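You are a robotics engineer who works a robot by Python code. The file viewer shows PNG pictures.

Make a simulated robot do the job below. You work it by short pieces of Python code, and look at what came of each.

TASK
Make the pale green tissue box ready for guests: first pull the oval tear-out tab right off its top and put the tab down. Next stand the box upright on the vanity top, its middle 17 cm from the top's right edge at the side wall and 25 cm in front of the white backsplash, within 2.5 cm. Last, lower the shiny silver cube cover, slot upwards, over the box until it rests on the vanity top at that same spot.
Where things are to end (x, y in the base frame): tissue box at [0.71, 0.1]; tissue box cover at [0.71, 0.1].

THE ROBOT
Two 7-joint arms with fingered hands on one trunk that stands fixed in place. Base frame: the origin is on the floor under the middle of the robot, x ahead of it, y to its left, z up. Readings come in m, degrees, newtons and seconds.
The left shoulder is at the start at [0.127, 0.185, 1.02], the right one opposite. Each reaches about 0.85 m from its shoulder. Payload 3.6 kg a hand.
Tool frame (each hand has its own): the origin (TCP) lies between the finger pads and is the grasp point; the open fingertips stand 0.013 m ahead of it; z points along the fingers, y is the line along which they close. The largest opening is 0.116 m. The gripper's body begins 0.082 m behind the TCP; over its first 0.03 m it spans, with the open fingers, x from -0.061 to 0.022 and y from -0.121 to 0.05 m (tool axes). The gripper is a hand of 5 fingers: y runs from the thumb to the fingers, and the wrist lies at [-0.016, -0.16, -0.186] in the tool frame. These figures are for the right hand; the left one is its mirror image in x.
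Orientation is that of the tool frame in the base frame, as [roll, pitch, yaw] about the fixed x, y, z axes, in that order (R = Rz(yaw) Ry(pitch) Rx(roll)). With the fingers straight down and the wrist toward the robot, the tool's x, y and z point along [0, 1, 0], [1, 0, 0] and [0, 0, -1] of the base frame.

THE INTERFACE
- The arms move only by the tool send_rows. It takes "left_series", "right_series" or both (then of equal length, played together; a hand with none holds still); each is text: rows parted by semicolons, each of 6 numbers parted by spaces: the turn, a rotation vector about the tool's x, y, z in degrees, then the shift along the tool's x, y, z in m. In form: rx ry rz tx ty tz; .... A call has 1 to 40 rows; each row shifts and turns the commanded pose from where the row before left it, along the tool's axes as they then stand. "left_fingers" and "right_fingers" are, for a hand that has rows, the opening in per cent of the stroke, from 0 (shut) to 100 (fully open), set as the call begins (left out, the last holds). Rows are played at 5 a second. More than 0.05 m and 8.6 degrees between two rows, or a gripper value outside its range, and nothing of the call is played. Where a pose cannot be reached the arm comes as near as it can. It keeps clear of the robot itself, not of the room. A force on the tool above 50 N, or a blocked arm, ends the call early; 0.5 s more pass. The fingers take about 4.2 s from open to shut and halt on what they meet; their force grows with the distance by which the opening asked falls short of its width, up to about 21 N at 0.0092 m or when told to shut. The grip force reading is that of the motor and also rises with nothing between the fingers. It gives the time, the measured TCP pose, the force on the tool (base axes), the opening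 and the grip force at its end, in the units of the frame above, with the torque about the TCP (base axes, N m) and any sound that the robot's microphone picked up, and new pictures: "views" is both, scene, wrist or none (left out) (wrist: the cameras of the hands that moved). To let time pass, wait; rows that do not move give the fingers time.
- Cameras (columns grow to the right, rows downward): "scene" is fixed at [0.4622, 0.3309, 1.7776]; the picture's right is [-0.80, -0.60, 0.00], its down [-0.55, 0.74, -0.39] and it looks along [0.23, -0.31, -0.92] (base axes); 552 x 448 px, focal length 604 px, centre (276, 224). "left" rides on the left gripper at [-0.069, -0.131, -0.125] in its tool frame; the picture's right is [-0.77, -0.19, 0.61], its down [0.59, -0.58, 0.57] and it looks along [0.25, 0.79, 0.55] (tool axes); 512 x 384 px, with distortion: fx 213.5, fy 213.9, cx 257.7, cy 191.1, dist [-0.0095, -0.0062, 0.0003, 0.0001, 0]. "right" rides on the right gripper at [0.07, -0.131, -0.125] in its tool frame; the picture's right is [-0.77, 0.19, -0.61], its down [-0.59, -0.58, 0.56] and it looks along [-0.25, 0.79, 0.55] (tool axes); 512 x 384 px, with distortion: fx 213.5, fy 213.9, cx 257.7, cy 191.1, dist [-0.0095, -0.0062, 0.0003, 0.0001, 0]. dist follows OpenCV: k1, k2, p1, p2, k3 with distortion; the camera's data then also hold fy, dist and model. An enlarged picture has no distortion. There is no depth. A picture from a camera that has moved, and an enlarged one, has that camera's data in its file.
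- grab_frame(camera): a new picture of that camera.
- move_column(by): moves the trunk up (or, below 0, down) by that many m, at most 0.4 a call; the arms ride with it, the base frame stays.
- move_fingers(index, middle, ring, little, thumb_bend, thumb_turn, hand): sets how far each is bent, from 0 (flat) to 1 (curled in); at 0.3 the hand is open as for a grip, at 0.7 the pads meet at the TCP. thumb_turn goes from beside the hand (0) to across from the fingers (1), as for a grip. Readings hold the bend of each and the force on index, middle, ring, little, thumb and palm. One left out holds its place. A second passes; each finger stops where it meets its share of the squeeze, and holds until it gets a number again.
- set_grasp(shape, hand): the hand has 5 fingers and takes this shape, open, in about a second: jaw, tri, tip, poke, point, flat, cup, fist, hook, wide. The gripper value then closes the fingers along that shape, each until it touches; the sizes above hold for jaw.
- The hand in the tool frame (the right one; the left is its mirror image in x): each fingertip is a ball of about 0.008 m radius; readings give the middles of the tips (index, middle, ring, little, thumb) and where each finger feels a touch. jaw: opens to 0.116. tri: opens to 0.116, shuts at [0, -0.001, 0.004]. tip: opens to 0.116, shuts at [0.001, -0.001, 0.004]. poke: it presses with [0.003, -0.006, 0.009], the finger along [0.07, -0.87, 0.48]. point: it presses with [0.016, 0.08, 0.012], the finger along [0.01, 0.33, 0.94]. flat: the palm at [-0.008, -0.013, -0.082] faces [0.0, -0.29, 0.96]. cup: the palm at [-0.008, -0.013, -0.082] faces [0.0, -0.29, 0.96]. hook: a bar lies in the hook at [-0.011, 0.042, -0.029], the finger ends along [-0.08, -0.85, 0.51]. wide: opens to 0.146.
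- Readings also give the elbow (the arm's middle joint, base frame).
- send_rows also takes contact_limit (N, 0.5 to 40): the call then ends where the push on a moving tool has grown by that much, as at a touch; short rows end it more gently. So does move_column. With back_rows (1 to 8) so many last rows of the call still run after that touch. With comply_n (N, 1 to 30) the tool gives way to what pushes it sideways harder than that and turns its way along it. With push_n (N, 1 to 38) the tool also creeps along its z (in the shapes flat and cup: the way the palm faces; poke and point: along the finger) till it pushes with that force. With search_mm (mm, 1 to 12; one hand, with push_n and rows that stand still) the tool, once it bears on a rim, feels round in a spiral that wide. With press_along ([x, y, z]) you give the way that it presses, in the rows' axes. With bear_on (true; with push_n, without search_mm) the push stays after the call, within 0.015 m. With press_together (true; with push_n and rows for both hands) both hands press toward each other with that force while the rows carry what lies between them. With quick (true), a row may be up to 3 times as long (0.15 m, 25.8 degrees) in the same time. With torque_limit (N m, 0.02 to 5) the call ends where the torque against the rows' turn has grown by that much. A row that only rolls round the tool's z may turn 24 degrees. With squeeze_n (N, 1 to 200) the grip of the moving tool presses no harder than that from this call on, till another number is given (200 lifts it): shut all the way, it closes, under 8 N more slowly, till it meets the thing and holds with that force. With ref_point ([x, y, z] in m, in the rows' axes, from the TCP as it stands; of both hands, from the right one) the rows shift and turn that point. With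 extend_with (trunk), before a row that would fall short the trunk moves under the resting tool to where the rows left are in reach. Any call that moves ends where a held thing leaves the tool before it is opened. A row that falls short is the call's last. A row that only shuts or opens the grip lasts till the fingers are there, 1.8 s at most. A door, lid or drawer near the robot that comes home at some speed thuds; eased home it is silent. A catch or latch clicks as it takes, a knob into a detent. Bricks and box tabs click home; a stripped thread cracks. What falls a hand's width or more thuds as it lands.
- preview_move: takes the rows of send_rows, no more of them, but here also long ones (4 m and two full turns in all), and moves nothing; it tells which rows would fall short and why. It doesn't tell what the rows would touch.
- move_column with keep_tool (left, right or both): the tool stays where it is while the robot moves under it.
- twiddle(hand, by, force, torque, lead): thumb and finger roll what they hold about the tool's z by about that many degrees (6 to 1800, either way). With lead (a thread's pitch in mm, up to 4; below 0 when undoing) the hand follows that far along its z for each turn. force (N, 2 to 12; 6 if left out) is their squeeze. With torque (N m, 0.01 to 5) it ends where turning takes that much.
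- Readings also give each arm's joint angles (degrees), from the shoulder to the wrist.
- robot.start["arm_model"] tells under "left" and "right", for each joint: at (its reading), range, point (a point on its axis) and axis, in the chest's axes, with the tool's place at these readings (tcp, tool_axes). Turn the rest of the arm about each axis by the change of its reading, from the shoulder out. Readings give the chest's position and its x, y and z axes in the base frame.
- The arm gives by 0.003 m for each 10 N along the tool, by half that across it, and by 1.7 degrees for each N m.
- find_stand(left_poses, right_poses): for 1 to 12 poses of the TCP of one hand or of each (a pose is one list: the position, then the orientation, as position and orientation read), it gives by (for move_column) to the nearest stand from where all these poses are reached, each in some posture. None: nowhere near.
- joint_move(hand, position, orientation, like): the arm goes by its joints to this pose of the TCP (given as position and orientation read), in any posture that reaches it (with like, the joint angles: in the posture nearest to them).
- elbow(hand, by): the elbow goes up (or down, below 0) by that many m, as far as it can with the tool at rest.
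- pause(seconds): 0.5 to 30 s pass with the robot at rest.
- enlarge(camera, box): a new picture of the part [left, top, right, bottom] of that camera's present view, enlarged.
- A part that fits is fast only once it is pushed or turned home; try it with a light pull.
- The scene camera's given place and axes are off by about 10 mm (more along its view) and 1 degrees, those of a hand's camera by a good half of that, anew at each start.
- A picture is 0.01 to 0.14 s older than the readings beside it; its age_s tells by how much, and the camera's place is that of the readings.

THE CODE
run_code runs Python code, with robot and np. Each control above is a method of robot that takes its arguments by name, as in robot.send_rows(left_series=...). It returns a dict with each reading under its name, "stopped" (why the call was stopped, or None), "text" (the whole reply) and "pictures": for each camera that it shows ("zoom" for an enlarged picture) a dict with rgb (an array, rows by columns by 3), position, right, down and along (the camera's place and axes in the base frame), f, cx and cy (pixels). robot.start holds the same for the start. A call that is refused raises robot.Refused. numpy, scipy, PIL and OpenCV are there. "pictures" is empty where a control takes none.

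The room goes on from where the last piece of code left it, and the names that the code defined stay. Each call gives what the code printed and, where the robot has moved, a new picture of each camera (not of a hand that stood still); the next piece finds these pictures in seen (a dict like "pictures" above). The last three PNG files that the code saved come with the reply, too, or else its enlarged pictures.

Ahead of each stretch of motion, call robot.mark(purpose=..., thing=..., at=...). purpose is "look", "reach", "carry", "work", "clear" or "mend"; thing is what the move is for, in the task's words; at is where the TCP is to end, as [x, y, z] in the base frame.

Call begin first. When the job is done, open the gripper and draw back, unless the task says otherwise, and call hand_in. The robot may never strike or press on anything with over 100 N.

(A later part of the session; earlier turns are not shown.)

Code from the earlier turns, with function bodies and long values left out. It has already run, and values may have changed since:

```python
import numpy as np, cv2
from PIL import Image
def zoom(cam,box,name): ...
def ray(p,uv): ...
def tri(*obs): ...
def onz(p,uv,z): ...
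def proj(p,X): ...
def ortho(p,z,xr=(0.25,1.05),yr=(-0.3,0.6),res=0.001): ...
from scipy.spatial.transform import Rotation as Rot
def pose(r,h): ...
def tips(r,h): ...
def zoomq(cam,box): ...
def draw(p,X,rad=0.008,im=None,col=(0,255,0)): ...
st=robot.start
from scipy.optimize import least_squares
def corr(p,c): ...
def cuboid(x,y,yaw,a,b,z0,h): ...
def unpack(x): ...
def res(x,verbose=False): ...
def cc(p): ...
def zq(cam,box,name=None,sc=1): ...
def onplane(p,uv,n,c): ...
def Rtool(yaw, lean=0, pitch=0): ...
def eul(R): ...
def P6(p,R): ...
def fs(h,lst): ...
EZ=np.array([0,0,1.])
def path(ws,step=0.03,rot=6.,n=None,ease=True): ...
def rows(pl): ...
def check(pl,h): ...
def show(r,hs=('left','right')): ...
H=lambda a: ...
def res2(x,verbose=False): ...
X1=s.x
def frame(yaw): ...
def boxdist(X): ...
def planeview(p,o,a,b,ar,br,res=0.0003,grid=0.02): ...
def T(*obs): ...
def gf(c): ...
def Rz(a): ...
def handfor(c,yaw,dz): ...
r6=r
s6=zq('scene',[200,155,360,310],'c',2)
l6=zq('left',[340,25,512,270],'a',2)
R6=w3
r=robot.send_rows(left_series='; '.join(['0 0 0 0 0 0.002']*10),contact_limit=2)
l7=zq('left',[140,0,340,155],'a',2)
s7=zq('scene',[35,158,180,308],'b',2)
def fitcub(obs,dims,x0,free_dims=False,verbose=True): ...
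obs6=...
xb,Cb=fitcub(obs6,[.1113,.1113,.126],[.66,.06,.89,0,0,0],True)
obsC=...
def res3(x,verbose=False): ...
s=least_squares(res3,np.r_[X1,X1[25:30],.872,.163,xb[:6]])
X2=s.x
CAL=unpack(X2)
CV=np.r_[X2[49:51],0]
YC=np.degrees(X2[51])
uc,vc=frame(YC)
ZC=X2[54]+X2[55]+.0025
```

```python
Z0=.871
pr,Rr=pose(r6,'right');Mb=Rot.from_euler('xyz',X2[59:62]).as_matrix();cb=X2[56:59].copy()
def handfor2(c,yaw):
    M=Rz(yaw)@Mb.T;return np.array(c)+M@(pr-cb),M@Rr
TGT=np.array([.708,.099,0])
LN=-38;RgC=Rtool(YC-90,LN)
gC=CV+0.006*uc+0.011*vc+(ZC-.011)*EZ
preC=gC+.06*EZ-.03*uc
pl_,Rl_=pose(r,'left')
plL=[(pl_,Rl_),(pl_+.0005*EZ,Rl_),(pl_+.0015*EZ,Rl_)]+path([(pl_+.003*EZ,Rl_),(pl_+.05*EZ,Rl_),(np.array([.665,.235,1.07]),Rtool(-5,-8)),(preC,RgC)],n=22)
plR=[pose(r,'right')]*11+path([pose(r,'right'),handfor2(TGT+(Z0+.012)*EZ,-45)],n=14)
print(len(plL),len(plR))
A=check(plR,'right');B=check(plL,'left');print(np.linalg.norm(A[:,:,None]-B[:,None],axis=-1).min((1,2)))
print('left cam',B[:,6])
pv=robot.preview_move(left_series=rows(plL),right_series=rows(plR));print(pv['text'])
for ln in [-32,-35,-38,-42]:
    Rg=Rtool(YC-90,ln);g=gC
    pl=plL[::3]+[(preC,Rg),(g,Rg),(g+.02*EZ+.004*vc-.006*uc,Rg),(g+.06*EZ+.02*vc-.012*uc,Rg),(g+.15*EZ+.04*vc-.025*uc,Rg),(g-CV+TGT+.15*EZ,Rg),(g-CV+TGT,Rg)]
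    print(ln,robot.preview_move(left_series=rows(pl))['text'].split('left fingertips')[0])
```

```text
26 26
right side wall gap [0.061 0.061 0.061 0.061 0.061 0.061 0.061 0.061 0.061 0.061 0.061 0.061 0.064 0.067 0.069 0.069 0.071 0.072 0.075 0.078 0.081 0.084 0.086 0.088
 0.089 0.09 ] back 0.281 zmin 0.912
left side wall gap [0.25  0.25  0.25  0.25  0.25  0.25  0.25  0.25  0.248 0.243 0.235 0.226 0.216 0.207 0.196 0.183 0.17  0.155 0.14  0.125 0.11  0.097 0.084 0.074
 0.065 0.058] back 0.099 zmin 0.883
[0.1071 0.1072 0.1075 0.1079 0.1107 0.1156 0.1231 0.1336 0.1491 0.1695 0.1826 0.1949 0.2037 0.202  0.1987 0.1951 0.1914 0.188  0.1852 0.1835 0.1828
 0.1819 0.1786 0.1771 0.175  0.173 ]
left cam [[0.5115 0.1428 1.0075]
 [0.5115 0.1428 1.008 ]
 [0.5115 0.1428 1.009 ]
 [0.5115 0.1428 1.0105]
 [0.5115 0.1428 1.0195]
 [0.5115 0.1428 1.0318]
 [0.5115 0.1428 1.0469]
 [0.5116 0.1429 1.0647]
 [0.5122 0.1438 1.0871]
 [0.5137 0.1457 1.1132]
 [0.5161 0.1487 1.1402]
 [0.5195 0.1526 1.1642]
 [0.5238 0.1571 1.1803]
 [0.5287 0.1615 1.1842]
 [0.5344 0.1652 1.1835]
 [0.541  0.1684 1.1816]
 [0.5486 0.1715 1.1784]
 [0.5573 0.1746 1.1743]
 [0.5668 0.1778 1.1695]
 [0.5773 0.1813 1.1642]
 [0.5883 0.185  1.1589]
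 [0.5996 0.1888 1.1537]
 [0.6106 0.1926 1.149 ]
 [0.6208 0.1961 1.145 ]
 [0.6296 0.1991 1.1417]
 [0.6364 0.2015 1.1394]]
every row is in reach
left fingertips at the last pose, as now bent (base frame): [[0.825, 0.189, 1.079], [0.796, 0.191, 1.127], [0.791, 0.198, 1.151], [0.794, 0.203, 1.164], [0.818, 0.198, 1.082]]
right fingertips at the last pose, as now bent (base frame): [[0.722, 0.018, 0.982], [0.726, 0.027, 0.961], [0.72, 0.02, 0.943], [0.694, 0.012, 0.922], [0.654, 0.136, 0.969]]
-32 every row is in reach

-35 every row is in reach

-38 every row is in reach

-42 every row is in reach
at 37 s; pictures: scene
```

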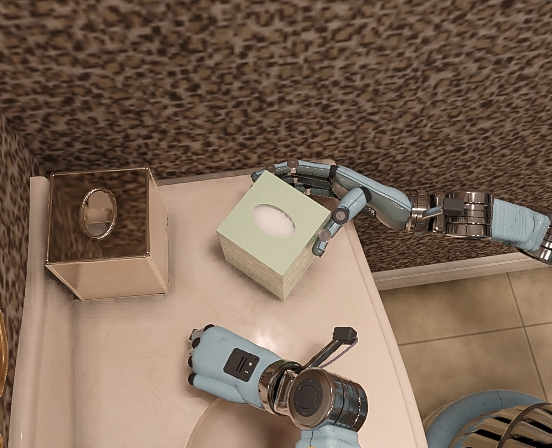

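```python
LN=-33;RgC=Rtool(YC-90,LN);preC=gC+.06*EZ-.02*uc
robot.mark(purpose='clear',thing='oval tear-out tab',at=[float(v) for v in pl_+.05*EZ])
r=robot.send_rows(left_series='0 0 0 0 0 -0.0005; 0 0 0 0 0 -0.0005; 0 0 0 0 0 -0.0005',left_fingers=100);show(r,['left'])
assert r['left_finger forces'][0]<1 and r['left_finger forces'][4]<1
pl_,Rl_=pose(r,'left')
plL=path([(pl_,Rl_),(pl_+.05*EZ,Rl_),(np.array([.665,.235,1.075]),Rtool(-5,-8)),(preC,RgC)],n=22)
plR=[pose(r,'right')]*8+path([pose(r,'right'),handfor2(TGT+(Z0+.010)*EZ,-45)],n=14)
robot.mark(purpose='carry',thing='tissue box',at=[float(v) for v in handfor2(TGT+Z0*EZ,-45)[0]])
r=robot.send_rows(left_series=rows(plL),right_series=rows(plR));show(r)
print(plR[-1][0],eul(plR[-1][1]))
```

```text
t 39.4 stopped None
  left_position [0.629, 0.2348, 0.8848]
  left_orientation [179.9, -0.3, 99.8]
  left_wrist_force [-1.0, -0.3, 0.6]
  left_torque [-0.01, 0.0, 0.01]
  left_grip_width 0.1154
  left_grip_force 0.1
  left_bend [0.3, 0.92, 0.95, 0.96, 0.28, 0.98]
  left_finger forces [0.0, 0.1, 0.0, 0.0, 0.1, 0.0]
  left_fingertips [[0.0001, 0.0658, 0.004], [0.0088, -0.0195, -0.0416], [0.0248, -0.027, -0.0522], [0.0362, -0.029, -0.0597], [-0.001, -0.0676, 0.0047]]
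  left_joint angles [100.5, 86.7, -76.4, 121.0, 55.6, -69.3, 77.4]
  left_elbow [0.2824, 0.4459, 1.0933]
t 44.3 stopped None
  left_position [0.8299, 0.1991, 1.0846]
  left_orientation [179.7, -32.8, 42.1]
  left_wrist_force [0.4, 0.3, 0.0]
  left_torque [0.0, 0.01, 0.03]
  left_grip_width 0.1154
  left_grip_force 0.1
  left_bend [0.3, 0.92, 0.95, 0.96, 0.28, 0.98]
  left_finger forces [0.1, 0.1, 0.0, 0.0, 0.0, 0.0]
  left_fingertips [[0.0001, 0.0658, 0.004], [0.0088, -0.0195, -0.0416], [0.0248, -0.027, -0.0522], [0.0362, -0.029, -0.0597], [-0.001, -0.0676, 0.0047]]
  left_joint angles [116.0, 53.4, -61.5, 41.9, 93.2, -60.4, -47.7]
  left_elbow [0.3997, 0.2999, 1.1246]
  right_position [0.6772, 0.0908, 0.9698]
  right_orientation [172.2, -87.8, 41.7]
  right_wrist_force [0.3, 0.6, -1.3]
  right_torque [0.01, 0.06, 0.01]
  right_grip_width 0.1217
  right_grip_force 10.5
  right_bend [0.21, 0.25, 0.22, 0.22, 0.37, 0.99]
  right_finger forces [3.6, 1.7, 5.6, 0.1, 10.7, 0.1]
  right_fingertips [[0.0107, 0.0844, -0.0037], [-0.0098, 0.0785, 0.0067], [-0.0276, 0.0808, -0.0032], [-0.0504, 0.0729, -0.0278], [-0.0008, -0.0527, 0.0063]]
  right_touch [[0.0112, 0.0753, -0.0139], [-0.0101, 0.0742, -0.0094], [-0.0282, 0.0748, -0.0127], None, [0.0016, -0.0378, -0.0158]]
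  right_joint angles [67.8, 2.8, -42.0, 97.9, -45.1, -93.1, 144.4]
  right_elbow [0.3632, -0.1251, 0.8182]
[0.6777 0.0901 0.9689] [173.1617 -87.5159  40.8067]
at 44 s; pictures: scene, right, left
```

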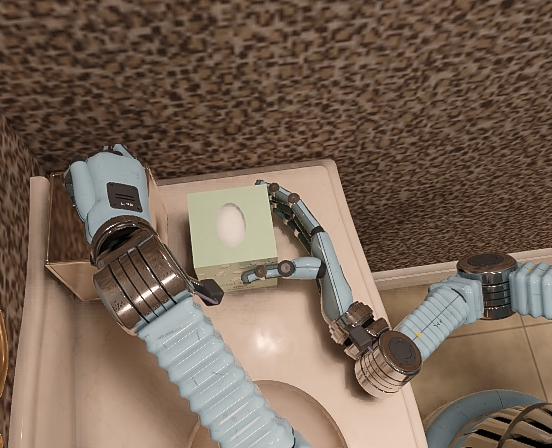

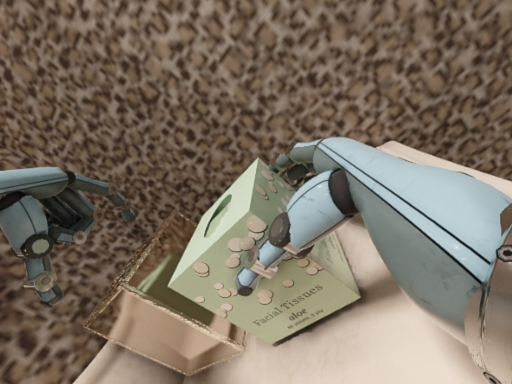

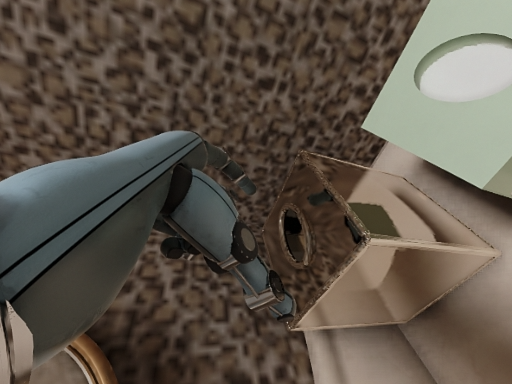

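```python
p,R=pose(r,'right')
r=robot.send_rows(right_series=rows(path([(p,R),(p-.014*EZ,R)],n=7,ease=False)),contact_limit=2.2);show(r,['right'])
s8=zq('scene',[170,165,330,305],'a',2);l8=zq('left',[350,0,512,200],'b',2);R8=zq('right',[150,140,380,360],'c',2);r8=r
```

```text
t 46.0 stopped stopped in row 6 (right hand): the force on the tool changed by as much as was asked; the commanded pose now lies on the row's line, as far along as the tool got
  right_position [0.6766, 0.0898, 0.9604]
  right_orientation [172.6, -87.7, 41.5]
  right_wrist_force [0.5, 0.4, -0.5]
  right_torque [-0.03, 0.02, 0.03]
  right_grip_width 0.1217
  right_grip_force 10.7
  right_bend [0.2, 0.25, 0.22, 0.22, 0.37, 0.99]
  right_finger forces [3.6, 1.6, 5.7, 0.0, 10.9, 0.1]
  right_fingertips [[0.0107, 0.0844, -0.0037], [-0.0098, 0.0785, 0.0067], [-0.0276, 0.0808, -0.0032], [-0.0504, 0.0729, -0.0278], [0.0008, -0.0521, 0.0069]]
  right_touch [[0.0116, 0.0753, -0.0145], [-0.0097, 0.0745, -0.0088], [-0.0279, 0.0751, -0.0129], None, [0.0018, -0.0376, -0.0157]]
  right_joint angles [66.7, 2.7, -42.5, 97.6, -45.7, -92.4, 145.1]
  right_elbow [0.3591, -0.1253, 0.814]
  stopped in row 6 (right hand) the force on the tool changed by as much as was asked; the commanded pose now lies on the row's line, as far along as the tool got
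at 46 s; pictures: scene, right, a.png, b.png, c.png
```

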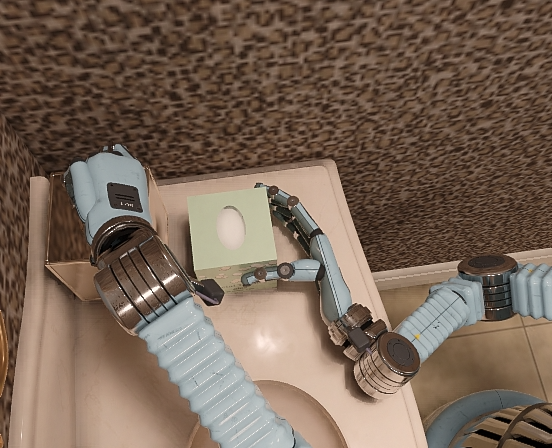

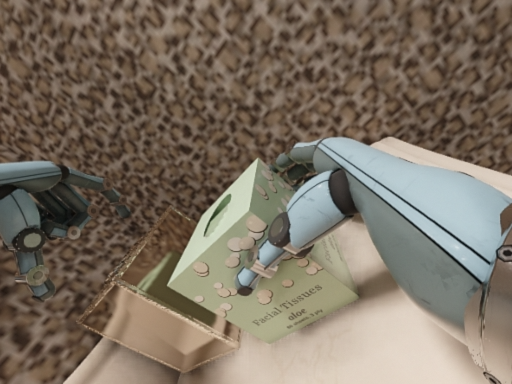

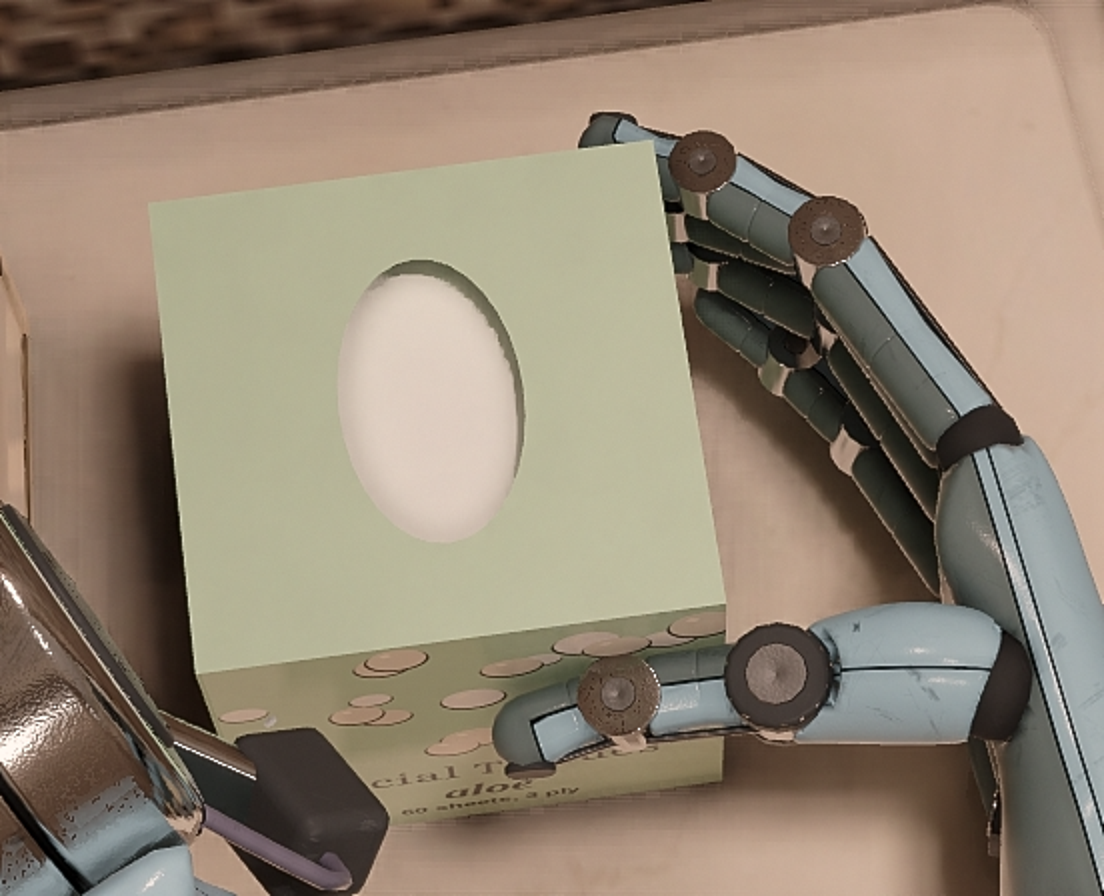

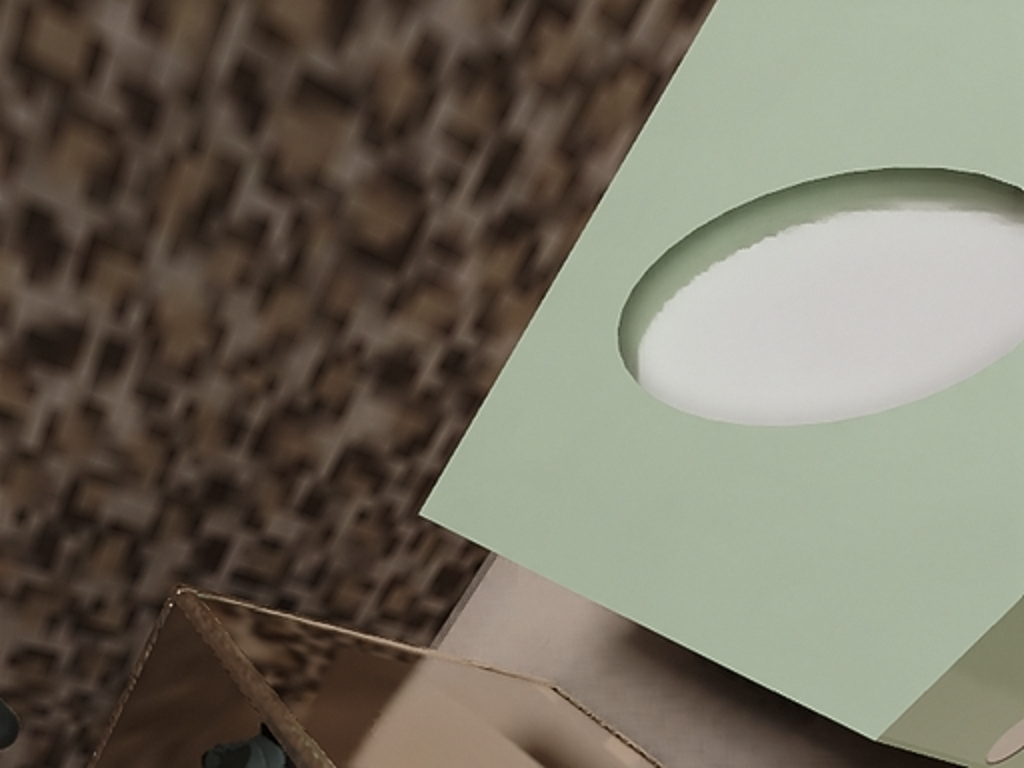

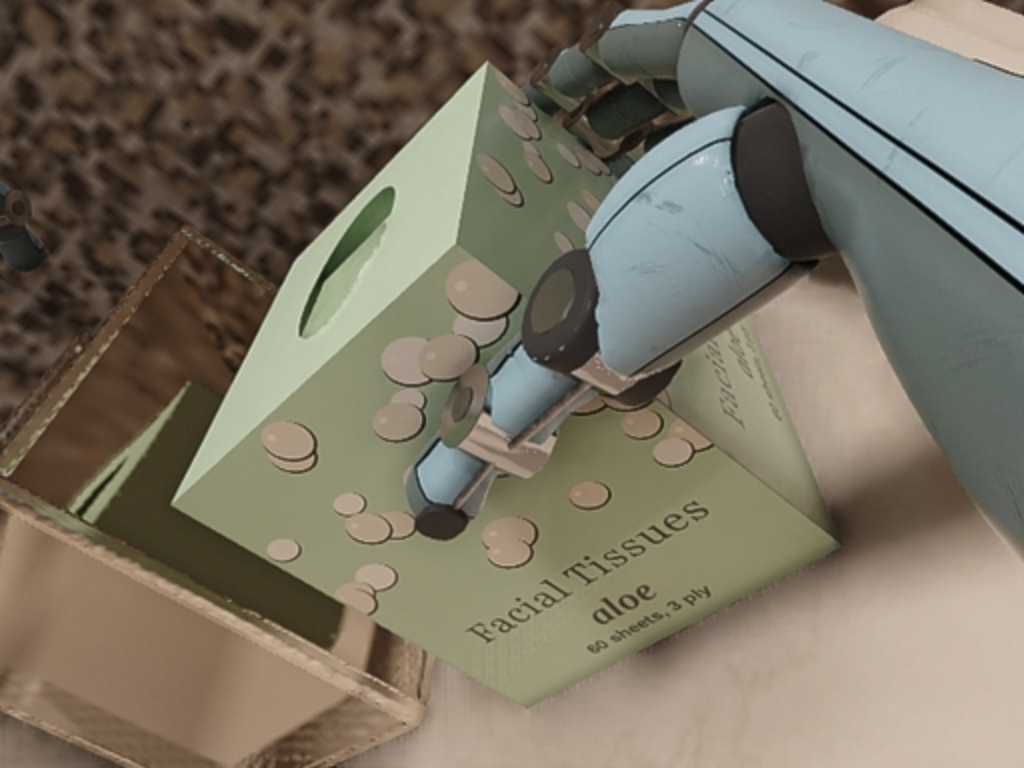

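```python
u45,v45=frame(45)
park=np.array([.572,-.03,.99]);Rpark=Rtool(-42,-85)
robot.mark(purpose='clear',thing='tissue box',at=[float(v) for v in park])
r=robot.move_fingers(hand='right',index=.13,middle=.13,ring=.13,thumb_bend=.31);show(r,['right'])
r=robot.set_grasp(shape='jaw',hand='left');print(r['left_bend'],r['left_fingertips'])
r=robot.move_fingers(hand='left',index=.13,middle=.15,ring=.15,little=.2);show(r)
assert max(r['right_finger forces'])<.4
p,R=pose(r,'right')
plR=path([(p,R),(p-.055*u45+.008*EZ,R),(park,Rpark)],n=12)
check(plR,'right')
assert 'every row is in reach' in robot.preview_move(right_series=rows(plR))['text']
r=robot.send_rows(right_series=rows(plR));show(r);r9=r
s9=zq('scene',[170,165,330,305],'a',2);l9=zq('left',[180,110,512,360],'b',2);R9=zq('right',[30,170,290,384],'c',2)
```

```text
t 47.3 stopped None
  right_position [0.6766, 0.0896, 0.9606]
  right_orientation [173.2, -87.8, 40.8]
  right_wrist_force [0.3, -0.7, 0.3]
  right_mean force [-0.05, 0.18, -0.2]
  right_torque [-0.03, 0.02, 0.03]
  right_grip_width 0.1517
  right_grip_force 0.1
  right_bend [0.13, 0.16, 0.13, 0.22, 0.36, 1.0]
  right_finger forces [0.1, 0.0, 0.0, 0.1, 0.1, 0.0]
  right_fingertips [[0.012, 0.097, -0.0143], [-0.0106, 0.0982, -0.004], [-0.0315, 0.098, -0.014], [-0.0504, 0.0729, -0.0278], [-0.0028, -0.0681, 0.0027]]
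  right_joint angles [66.7, 2.7, -42.5, 97.6, -45.8, -92.4, 145.2]
  right_elbow [0.3591, -0.1253, 0.814]
[0.3, 0.33, 0.33, 0.39, 0.36, 0.98] [[-0.0088, 0.0662, 0.0045], [0.0096, 0.0623, 0.0064], [0.0284, 0.062, 0.0006], [0.0448, 0.0541, -0.0107], [-0.0002, -0.0689, 0.0044]]
t 49.6 stopped None
  left_position [0.8298, 0.1996, 1.0845]
  left_orientation [179.7, -32.7, 42.3]
  left_wrist_force [-0.3, 0.8, 0.3]
  left_mean force [-0.1, 0.16, -0.11]
  left_torque [0.0, 0.04, -0.01]
  left_grip_width 0.1467
  left_grip_force 0.0
  left_bend [0.15, 0.21, 0.18, 0.19, 0.37, 0.98]
  left_finger forces [0.0, 0.0, 0.0, 0.0, 0.0, 0.0]
  left_fingertips [[-0.0104, 0.0933, -0.0105], [0.0107, 0.0868, -0.0011], [0.0304, 0.0879, -0.0087], [0.05, 0.075, -0.0285], [0.0002, -0.0671, 0.0032]]
  left_joint angles [116.0, 53.5, -61.5, 42.1, 93.1, -60.3, -47.5]
  left_elbow [0.3979, 0.3037, 1.124]
  right_position [0.6766, 0.0896, 0.9607]
  right_orientation [173.2, -87.8, 40.8]
  right_wrist_force [0.3, 0.0, -0.7]
  right_mean force [0.14, 0.02, 0.27]
  right_torque [-0.01, -0.01, -0.02]
  right_grip_width 0.1582
  right_grip_force 0.0
  right_bend [0.13, 0.13, 0.13, 0.22, 0.37, 0.99]
  right_finger forces [0.0, 0.1, 0.0, 0.0, 0.1, 0.0]
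  right_fingertips [[0.012, 0.097, -0.0143], [-0.0103, 0.1053, -0.0081], [-0.0311, 0.0991, -0.0147], [-0.0504, 0.0729, -0.0278], [-0.0042, -0.0754, -0.0005]]
  right_joint angles [66.7, 2.7, -42.5, 97.6, -45.8, -92.4, 145.2]
  right_elbow [0.3591, -0.1253, 0.814]
right side wall gap [0.091 0.091 0.091 0.091 0.091 0.09  0.089 0.087 0.085 0.083 0.081 0.079 0.077] back 0.282 zmin 0.901
t 52.5 stopped None
  left_position [0.8297, 0.1996, 1.0845]
  left_orientation [179.7, -32.7, 42.3]
  left_wrist_force [-0.7, 0.3, -0.2]
  left_torque [0.01, 0.01, 0.03]
  left_grip_width 0.1506
  left_grip_force 0.0
  left_bend [0.13, 0.15, 0.15, 0.19, 0.37, 0.98]
  left_finger forces [0.1, 0.0, 0.0, 0.0, 0.0, 0.1]
  left_fingertips [[-0.0108, 0.0964, -0.0137], [0.01, 0.1011, -0.0051], [0.0314, 0.0944, -0.0114], [0.05, 0.075, -0.0285], [0.0002, -0.0671, 0.0032]]
  left_joint angles [115.9, 53.5, -61.5, 42.1, 93.1, -60.3, -47.5]
  left_elbow [0.3979, 0.3037, 1.124]
  right_position [0.5725, -0.029, 0.9903]
  right_orientation [-178.4, -84.7, 46.2]
  right_wrist_force [-0.7, 0.8, -0.7]
  right_torque [0.02, 0.01, 0.0]
  right_grip_width 0.1535
  right_grip_force 0.0
  right_bend [0.13, 0.13, 0.13, 0.22, 0.37, 1.0]
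  right_finger forces [0.0, 0.0, 0.1, 0.0, 0.0, 0.0]
  right_fingertips [[0.012, 0.097, -0.0143], [-0.0103, 0.1053, -0.0081], [-0.0311, 0.0991, -0.0147], [-0.0504, 0.0729, -0.0278], [-0.0024, -0.0701, 0.0029]]
  right_joint angles [51.5, 21.5, -31.6, 143.0, -25.0, -97.1, 124.7]
  right_elbow [0.3253, -0.2477, 0.7724]
at 53 s; pictures: scene, right, left, a.png, b.png, c.png
```

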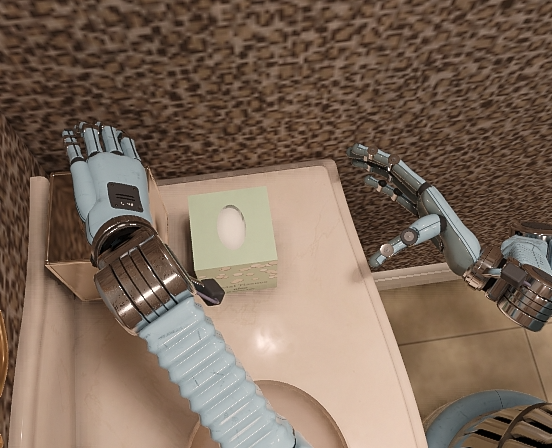

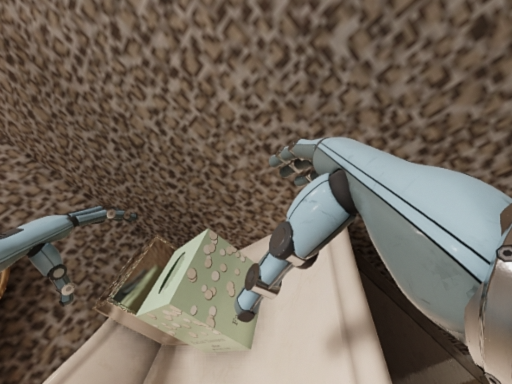

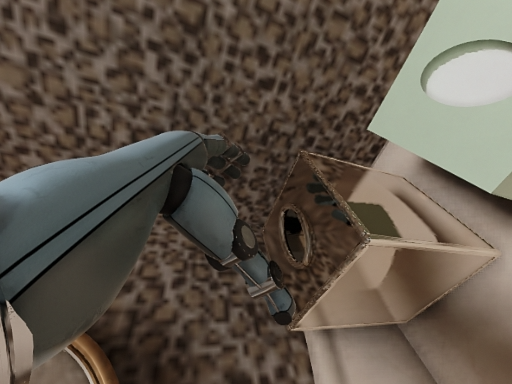

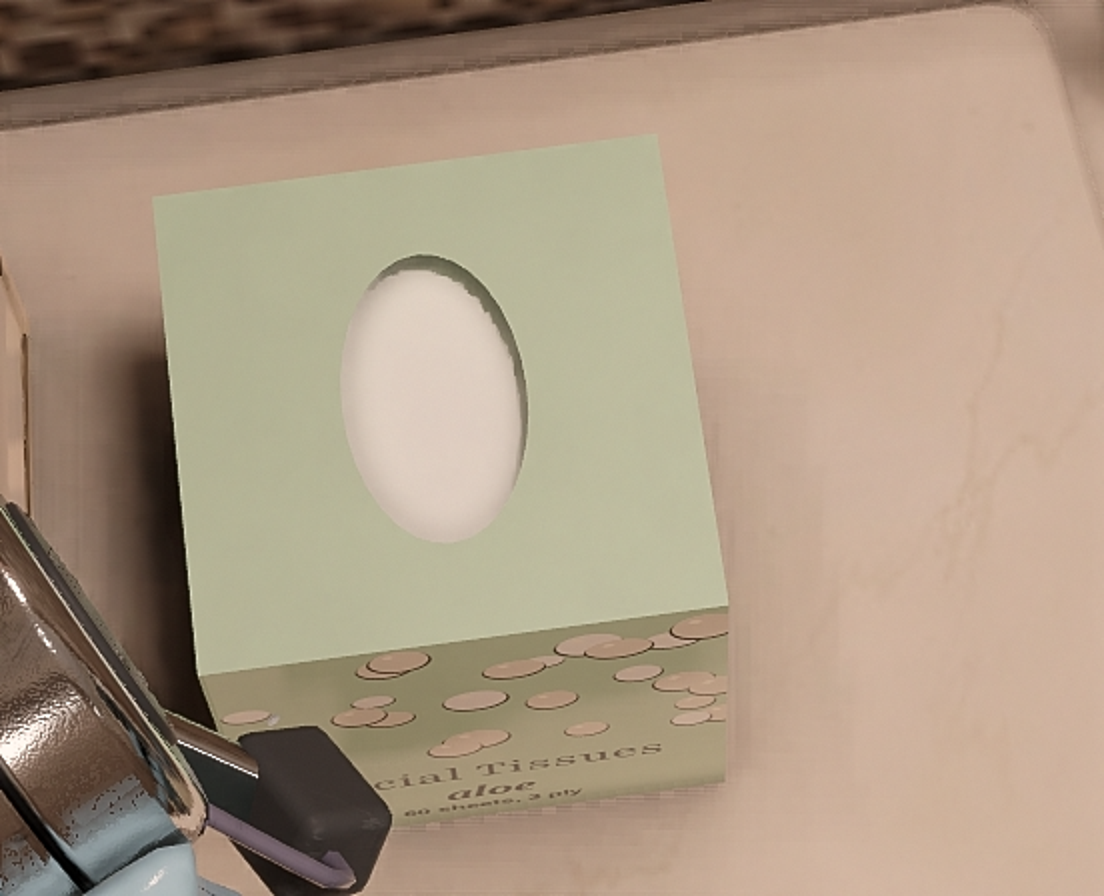

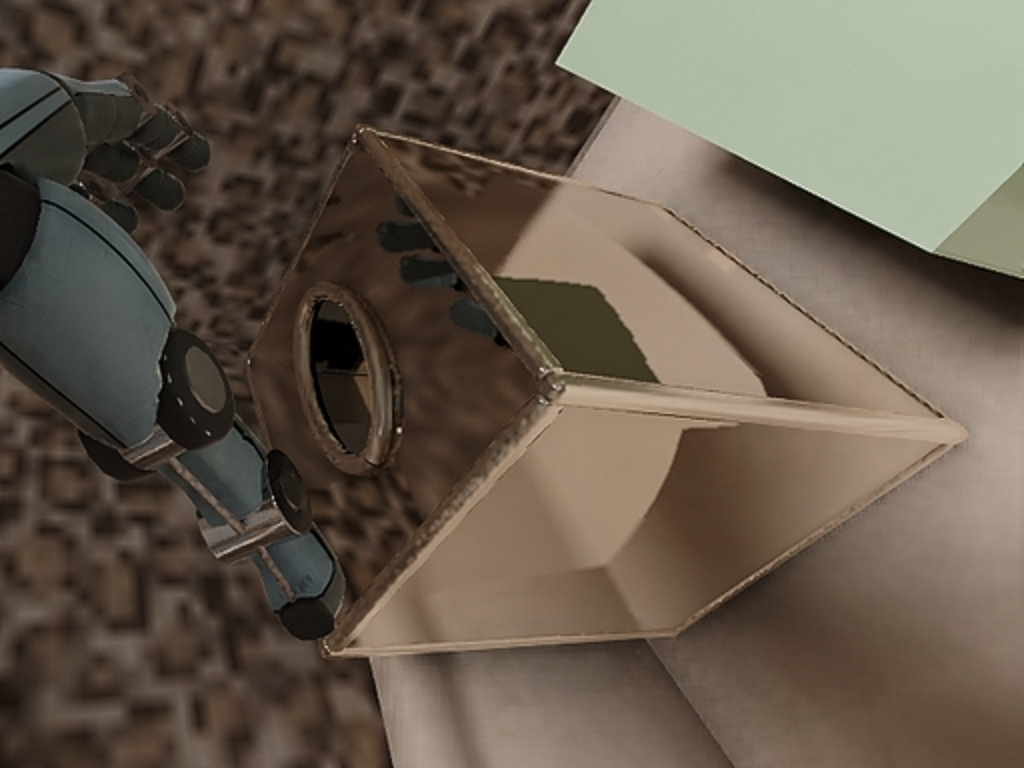

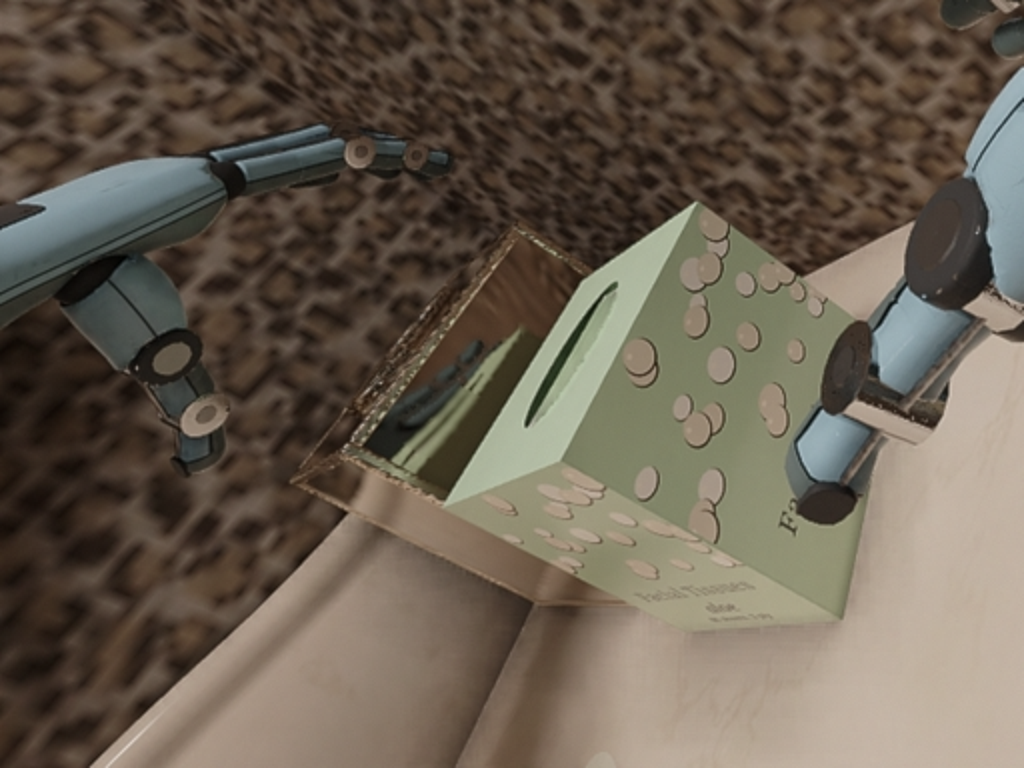

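```python
obs9={'A':[(s9,(657,134)),(R9,(696,200))],'B':[(s9,(728,604)),(R9,(561,461))],'C':[(s9,(199,675)),(R9,(441,504)),(l9,(934,252))],'D':[(s9,(152,197)),(R9,(583,279)),(l9,(555,63))],'Bb':[(s9,(724,780)),(R9,(843,620))],'Cb':[(R9,(692,632))]}
xb9,Cb9=fitcub(obs9,[.111,.111,.125],[.708,.099,.871,0,0,-.785],True)
obsC9={'A':[(l9,(251,364))],'B':[(l9,(363,135)),(R9,(517,230))],'C':[(l9,(553,386)),(R9,(350,452))],'D':[(l9,(332,649)),(R9,(296,481))],'Cb':[(l9,(953,432))],'Db':[(l9,(676,632)),(R9,(536,601))],'Bb':[(l9,(660,210))]}
DC=[.1272,.1272,.1618]
xc9,Cc9=fitcub(obsC9,DC,[.8475,.1994,.871,0,0,.728])
xc9,Cc9=fitcub(obsC9,DC,[.8475,.1994,.871,0,0,.728],True)
p,R=pose(r9,'left')
ya=zq('right',[0,195,150,315])
Image.fromarray(planeview(cc(ya),p,R[:,1],R[:,2],(-.11,.13),(-.11,.05))).save('a.png')
for k,ob in {'d1':[(l9,(291,492)),(R9,(207,415))],'d2':[(l9,(205,381)),(R9,(170,358))]}.items():
    X,e=T(*ob);print(k,R.T@(X-p),e)
```

```text
pos [0.7071 0.0985 0.8707] rpy [ -0.0933   0.0222 -45.4642] [0.1104 0.1118 0.1282] rms 1.89
pos [0.848  0.2003 0.8736] rpy [ 0.1322  0.039  42.353 ] [] rms 2.44
pos [0.8432 0.2002 0.8802] rpy [ 0.4155  0.197  42.4779] [0.1226 0.1242 0.1562] rms 1.92
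d1 [-0.0141 -0.0603 -0.0165] [0.0016 0.0016]
d2 [-0.0199 -0.0531 -0.0502] [0.0008 0.0008]
at 53 s; pictures: a.png
```

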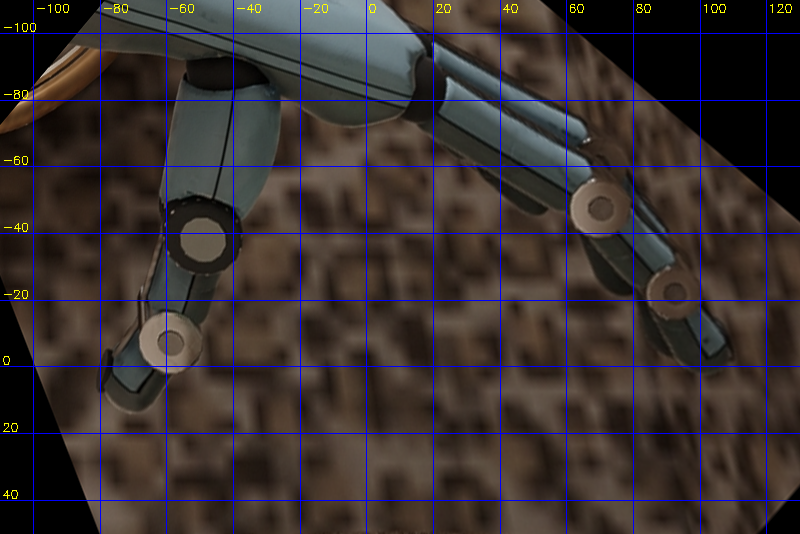

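```python
CV=np.array([.8472,.2,0]);YC=42.1;uc,vc=frame(YC)
RgC=Rtool(YC-90,-33,1.5)
gC=CV+0.009*uc+0.0205*vc+1.018*EZ
pl=path([pose(r,'left'),(gC+.02*EZ,RgC)],n=5);pl2=path([pl[-1],(gC,RgC)],n=6,ease=False)
pv=robot.preview_move(left_series=rows(pl+pl2[1:]+[(gC+.03*EZ-.008*uc,RgC)]));print(pv['text']);assert 'every row is in reach' in pv['text']
robot.mark(purpose='reach',thing='silver cube cover',at=[float(v) for v in gC])
r=robot.move_fingers(hand='left',index=.10);print(r['left_fingertips'])
r=robot.send_rows(left_series=rows(pl));show(r,['left']);print(pl[-1][0],eul(RgC))
r=robot.send_rows(left_series=rows(path([pose(r,'left'),(gC,RgC)],n=6,ease=False)),contact_limit=3);show(r,['left']);print(gC)
_=zq('left',[180,90,460,330],'b',2);_=zq('right',[30,195,190,335],'c',2);_=zq('scene',[25,125,215,310],'a',2)
```

```text
every row is in reach
left fingertips at the last pose, as now bent (base frame): [[0.885, 0.133, 1.055], [0.905, 0.144, 1.059], [0.911, 0.158, 1.076], [0.902, 0.178, 1.099], [0.791, 0.269, 1.043]]
[[-0.0108, 0.1007, -0.0181], [0.01, 0.1011, -0.0051], [0.0314, 0.0944, -0.0114], [0.05, 0.075, -0.0285], [0.0002, -0.0671, 0.0032]]
t 54.9 stopped None
  left_position [0.8397, 0.2219, 1.0371]
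  left_orientation [178.4, -33.2, 41.8]
  left_wrist_force [1.7, -0.5, -0.1]
  left_torque [-0.01, -0.02, 0.0]
  left_grip_width 0.1555
  left_grip_force 0.1
  left_bend [0.1, 0.15, 0.15, 0.19, 0.37, 0.98]
  left_finger forces [0.0, 0.1, 0.0, 0.0, 0.1, 0.0]
  left_fingertips [[-0.0108, 0.1007, -0.0181], [0.01, 0.1011, -0.0051], [0.0314, 0.0944, -0.0114], [0.05, 0.075, -0.0285], [0.0002, -0.0671, 0.0032]]
  left_joint angles [108.8, 55.8, -58.9, 45.0, 94.3, -55.5, -51.2]
  left_elbow [0.4012, 0.3218, 1.0939]
[0.8401 0.2212 1.038 ] [178.5 -33.   42.1]
t 57.2 stopped None
  left_position [0.8415, 0.2208, 1.0176]
  left_orientation [178.4, -33.1, 42.5]
  left_wrist_force [0.1, 0.4, 1.8]
  left_torque [-0.06, 0.01, 0.02]
  left_grip_width 0.1567
  left_grip_force 0.5
  left_bend [0.1, 0.15, 0.15, 0.19, 0.37, 0.98]
  left_finger forces [0.8, 0.0, 0.0, 0.0, 1.1, 0.1]
  left_fingertips [[-0.0107, 0.1014, -0.0195], [0.01, 0.1011, -0.0051], [0.0314, 0.0944, -0.0114], [0.05, 0.075, -0.0285], [0.0002, -0.0671, 0.0032]]
  left_touch [[-0.0159, 0.0856, -0.0326], None, None, None, [-0.0051, -0.0439, -0.0272]]
  left_joint angles [106.2, 56.8, -59.1, 48.8, 92.9, -53.2, -48.3]
  left_elbow [0.3957, 0.3311, 1.0804]
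[0.8401 0.2212 1.018 ]
at 57 s; pictures: scene, right, left, b.png, c.png, a.png
```

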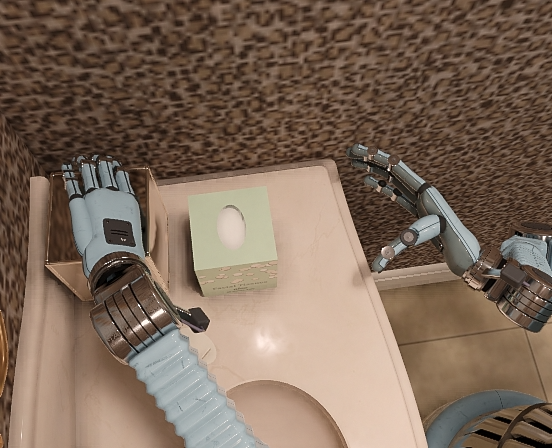

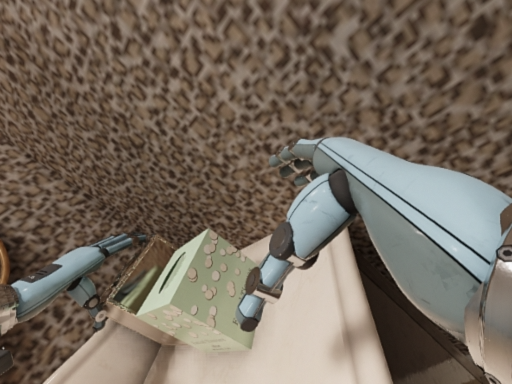

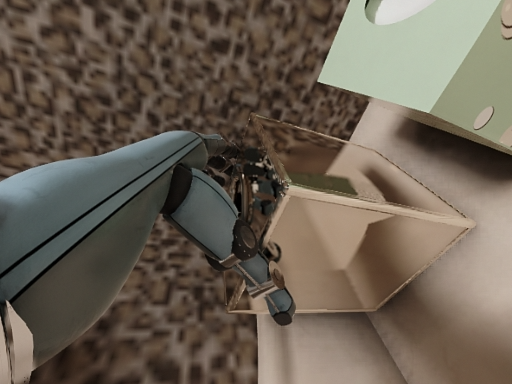

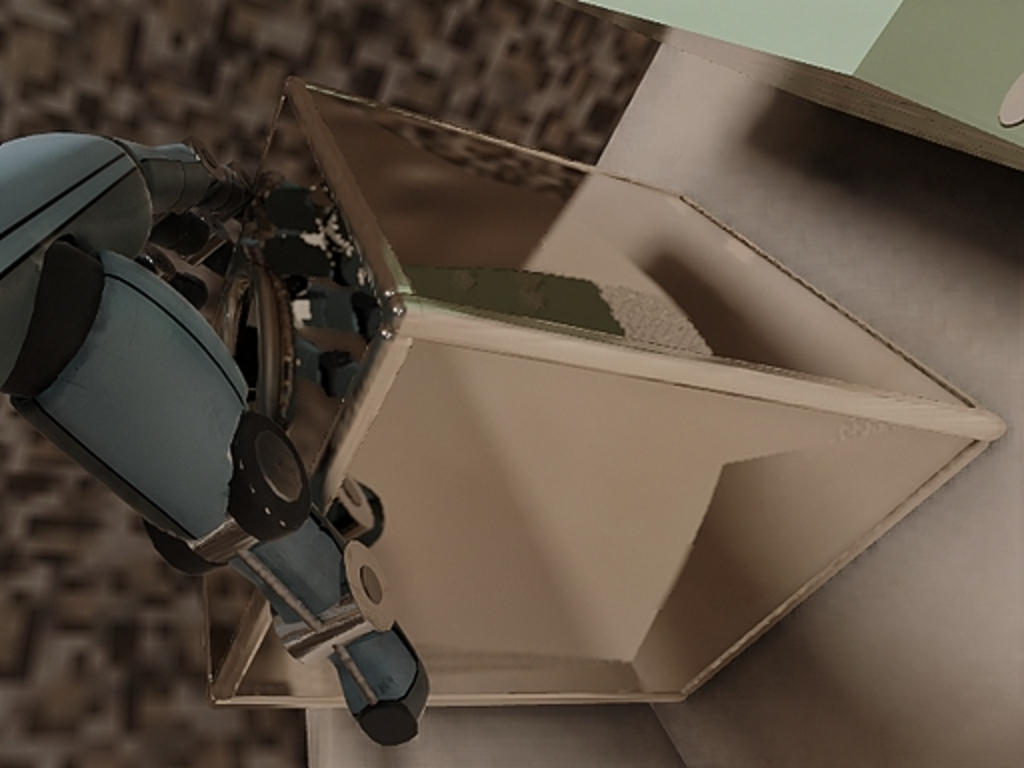

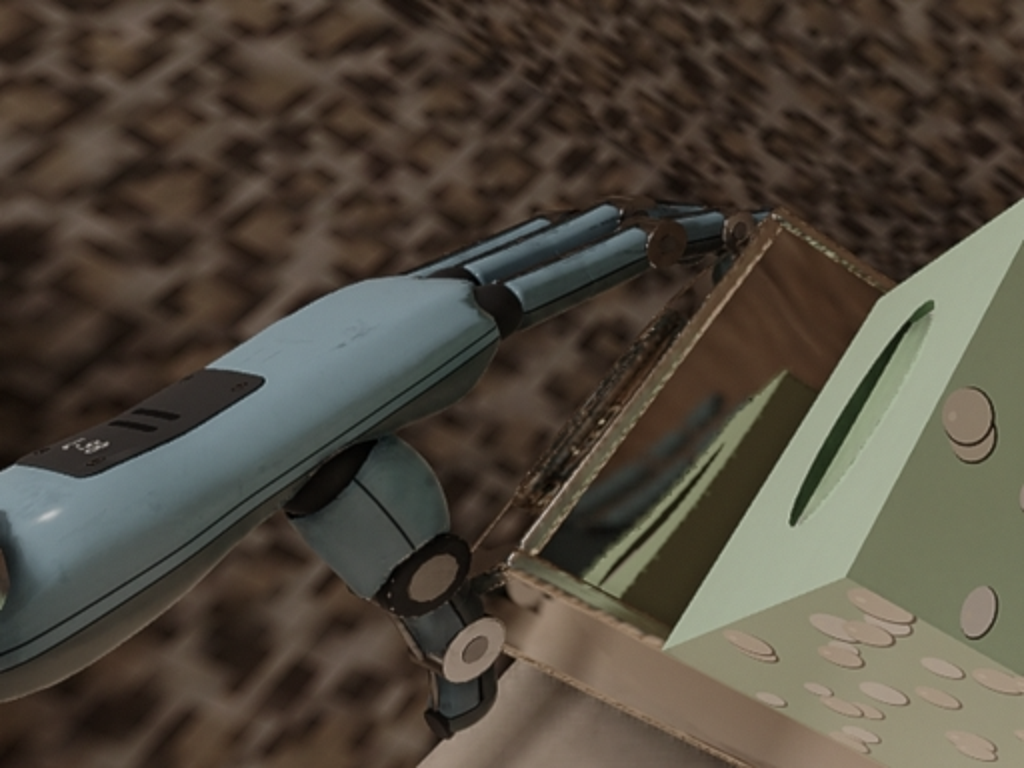

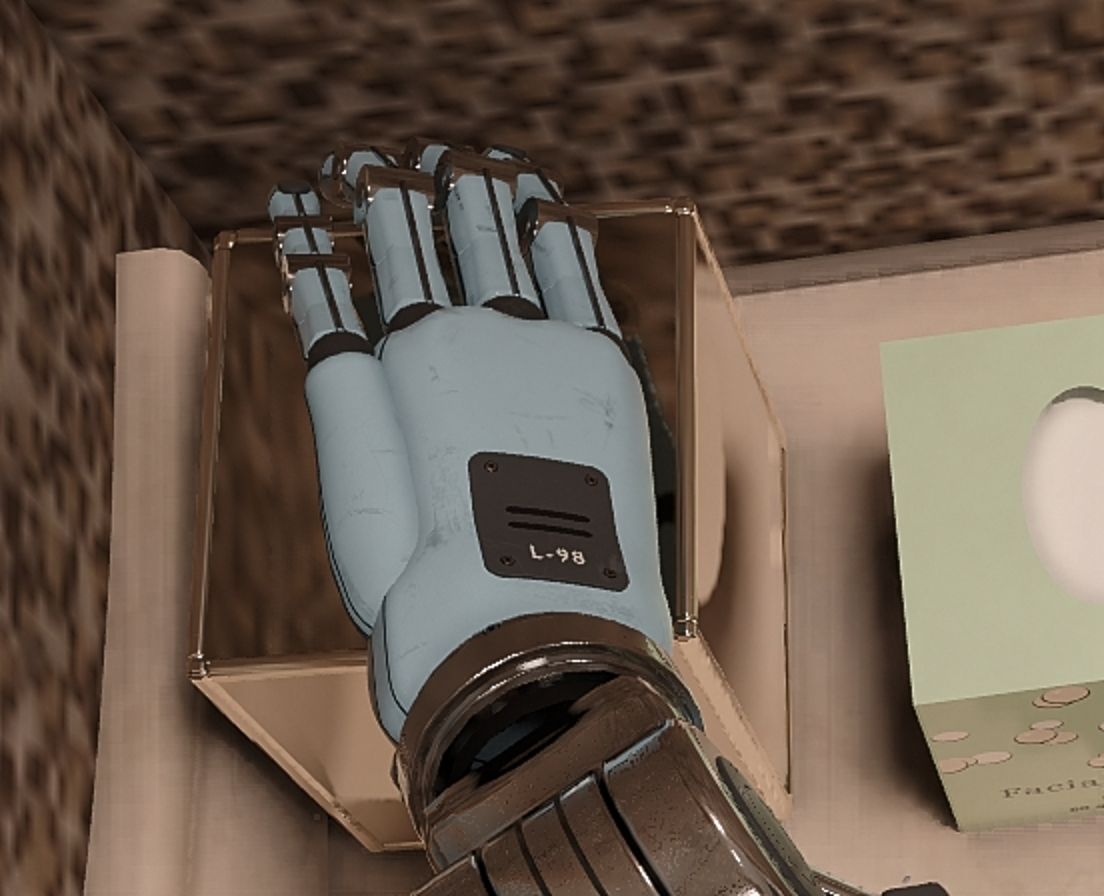

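```python
p,R=pose(r,'left')
r=robot.send_rows(left_series=rows(path([(p,R),(p+.0045*EZ-.0035*vc,R)],n=2)));show(r,['left'])
r=robot.move_fingers(hand='left',index=.3,middle=.32,thumb_bend=.45);show(r,['left'])
r=robot.pause(seconds=1.0);show(r,['left'])
_=zq('left',[180,90,460,330],'b',2);_=zq('right',[30,195,190,335],'c',2)
```

```text
t 57.9 stopped stopped in row 2 (left hand): the held thing left the tool; the commanded pose is now the measured one
  left_position [0.8421, 0.2199, 1.0195]
  left_orientation [178.5, -33.1, 42.5]
  left_wrist_force [-2.4, 1.2, 0.3]
  left_torque [-0.05, -0.02, -0.07]
  left_grip_width 0.1566
  left_grip_force 0.8
  left_bend [0.1, 0.15, 0.15, 0.19, 0.37, 0.98]
  left_finger forces [0.2, 0.0, 0.1, 0.0, 2.1, 0.0]
  left_fingertips [[-0.0108, 0.1016, -0.0181], [0.01, 0.1011, -0.0051], [0.0314, 0.0944, -0.0114], [0.05, 0.075, -0.0285], [0.0002, -0.0671, 0.0032]]
  left_touch [None, None, None, None, [-0.0042, -0.0454, -0.0243]]
  left_joint angles [106.8, 56.0, -59.0, 47.5, 92.9, -53.6, -48.9]
  left_elbow [0.3992, 0.3263, 1.0836]
  stopped in row 2 (left hand) the held thing left the tool; the commanded pose is now the measured one
t 58.9 stopped None
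  left_position [0.8434, 0.2173, 1.0221]
  left_orientation [177.9, -33.0, 42.5]
  left_wrist_force [1.1, -0.8, 3.4]
  left_mean force [-0.78, 0.46, 1.15]
  left_torque [-0.21, -0.1, -0.15]
  left_grip_width 0.1512
  left_grip_force 13.3
  left_bend [0.14, 0.2, 0.15, 0.19, 0.38, 0.98]
  left_finger forces [5.3, 9.6, 0.0, 0.0, 12.4, 0.0]
  left_fingertips [[-0.0113, 0.0952, -0.012], [0.0094, 0.0887, 0.0018], [0.0314, 0.0944, -0.0114], [0.05, 0.075, -0.0285], [0.0002, -0.0701, 0.0011]]
  left_touch [[-0.0136, 0.0837, -0.0227], [0.0084, 0.0826, -0.0064], None, None, [-0.0036, -0.0466, -0.0212]]
  left_joint angles [106.6, 56.2, -58.7, 47.7, 93.2, -53.3, -49.1]
  left_elbow [0.3981, 0.3278, 1.0817]
t 59.9 stopped None
  left_position [0.8434, 0.2174, 1.0221]
  left_orientation [177.9, -33.0, 42.5]
  left_wrist_force [2.6, -1.1, 2.9]
  left_mean force [1.71, -1.0, 2.71]
  left_torque [-0.2, -0.13, -0.13]
  left_grip_width 0.1512
  left_grip_force 13.4
  left_bend [0.14, 0.2, 0.15, 0.19, 0.38, 0.98]
  left_finger forces [5.4, 9.9, 0.0, 0.1, 11.9, 0.1]
  left_fingertips [[-0.0113, 0.0952, -0.012], [0.0094, 0.0887, 0.0018], [0.0314, 0.0944, -0.0114], [0.05, 0.075, -0.0285], [0.0002, -0.0701, 0.0011]]
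  left_touch [[-0.0138, 0.0834, -0.0234], [0.0089, 0.0831, -0.007], None, None, [-0.0035, -0.0471, -0.022]]
  left_joint angles [106.6, 56.1, -58.7, 47.6, 93.2, -53.3, -49.1]
  left_elbow [0.3976, 0.3287, 1.0846]
at 60 s; pictures: scene, left, b.png, c.png
```

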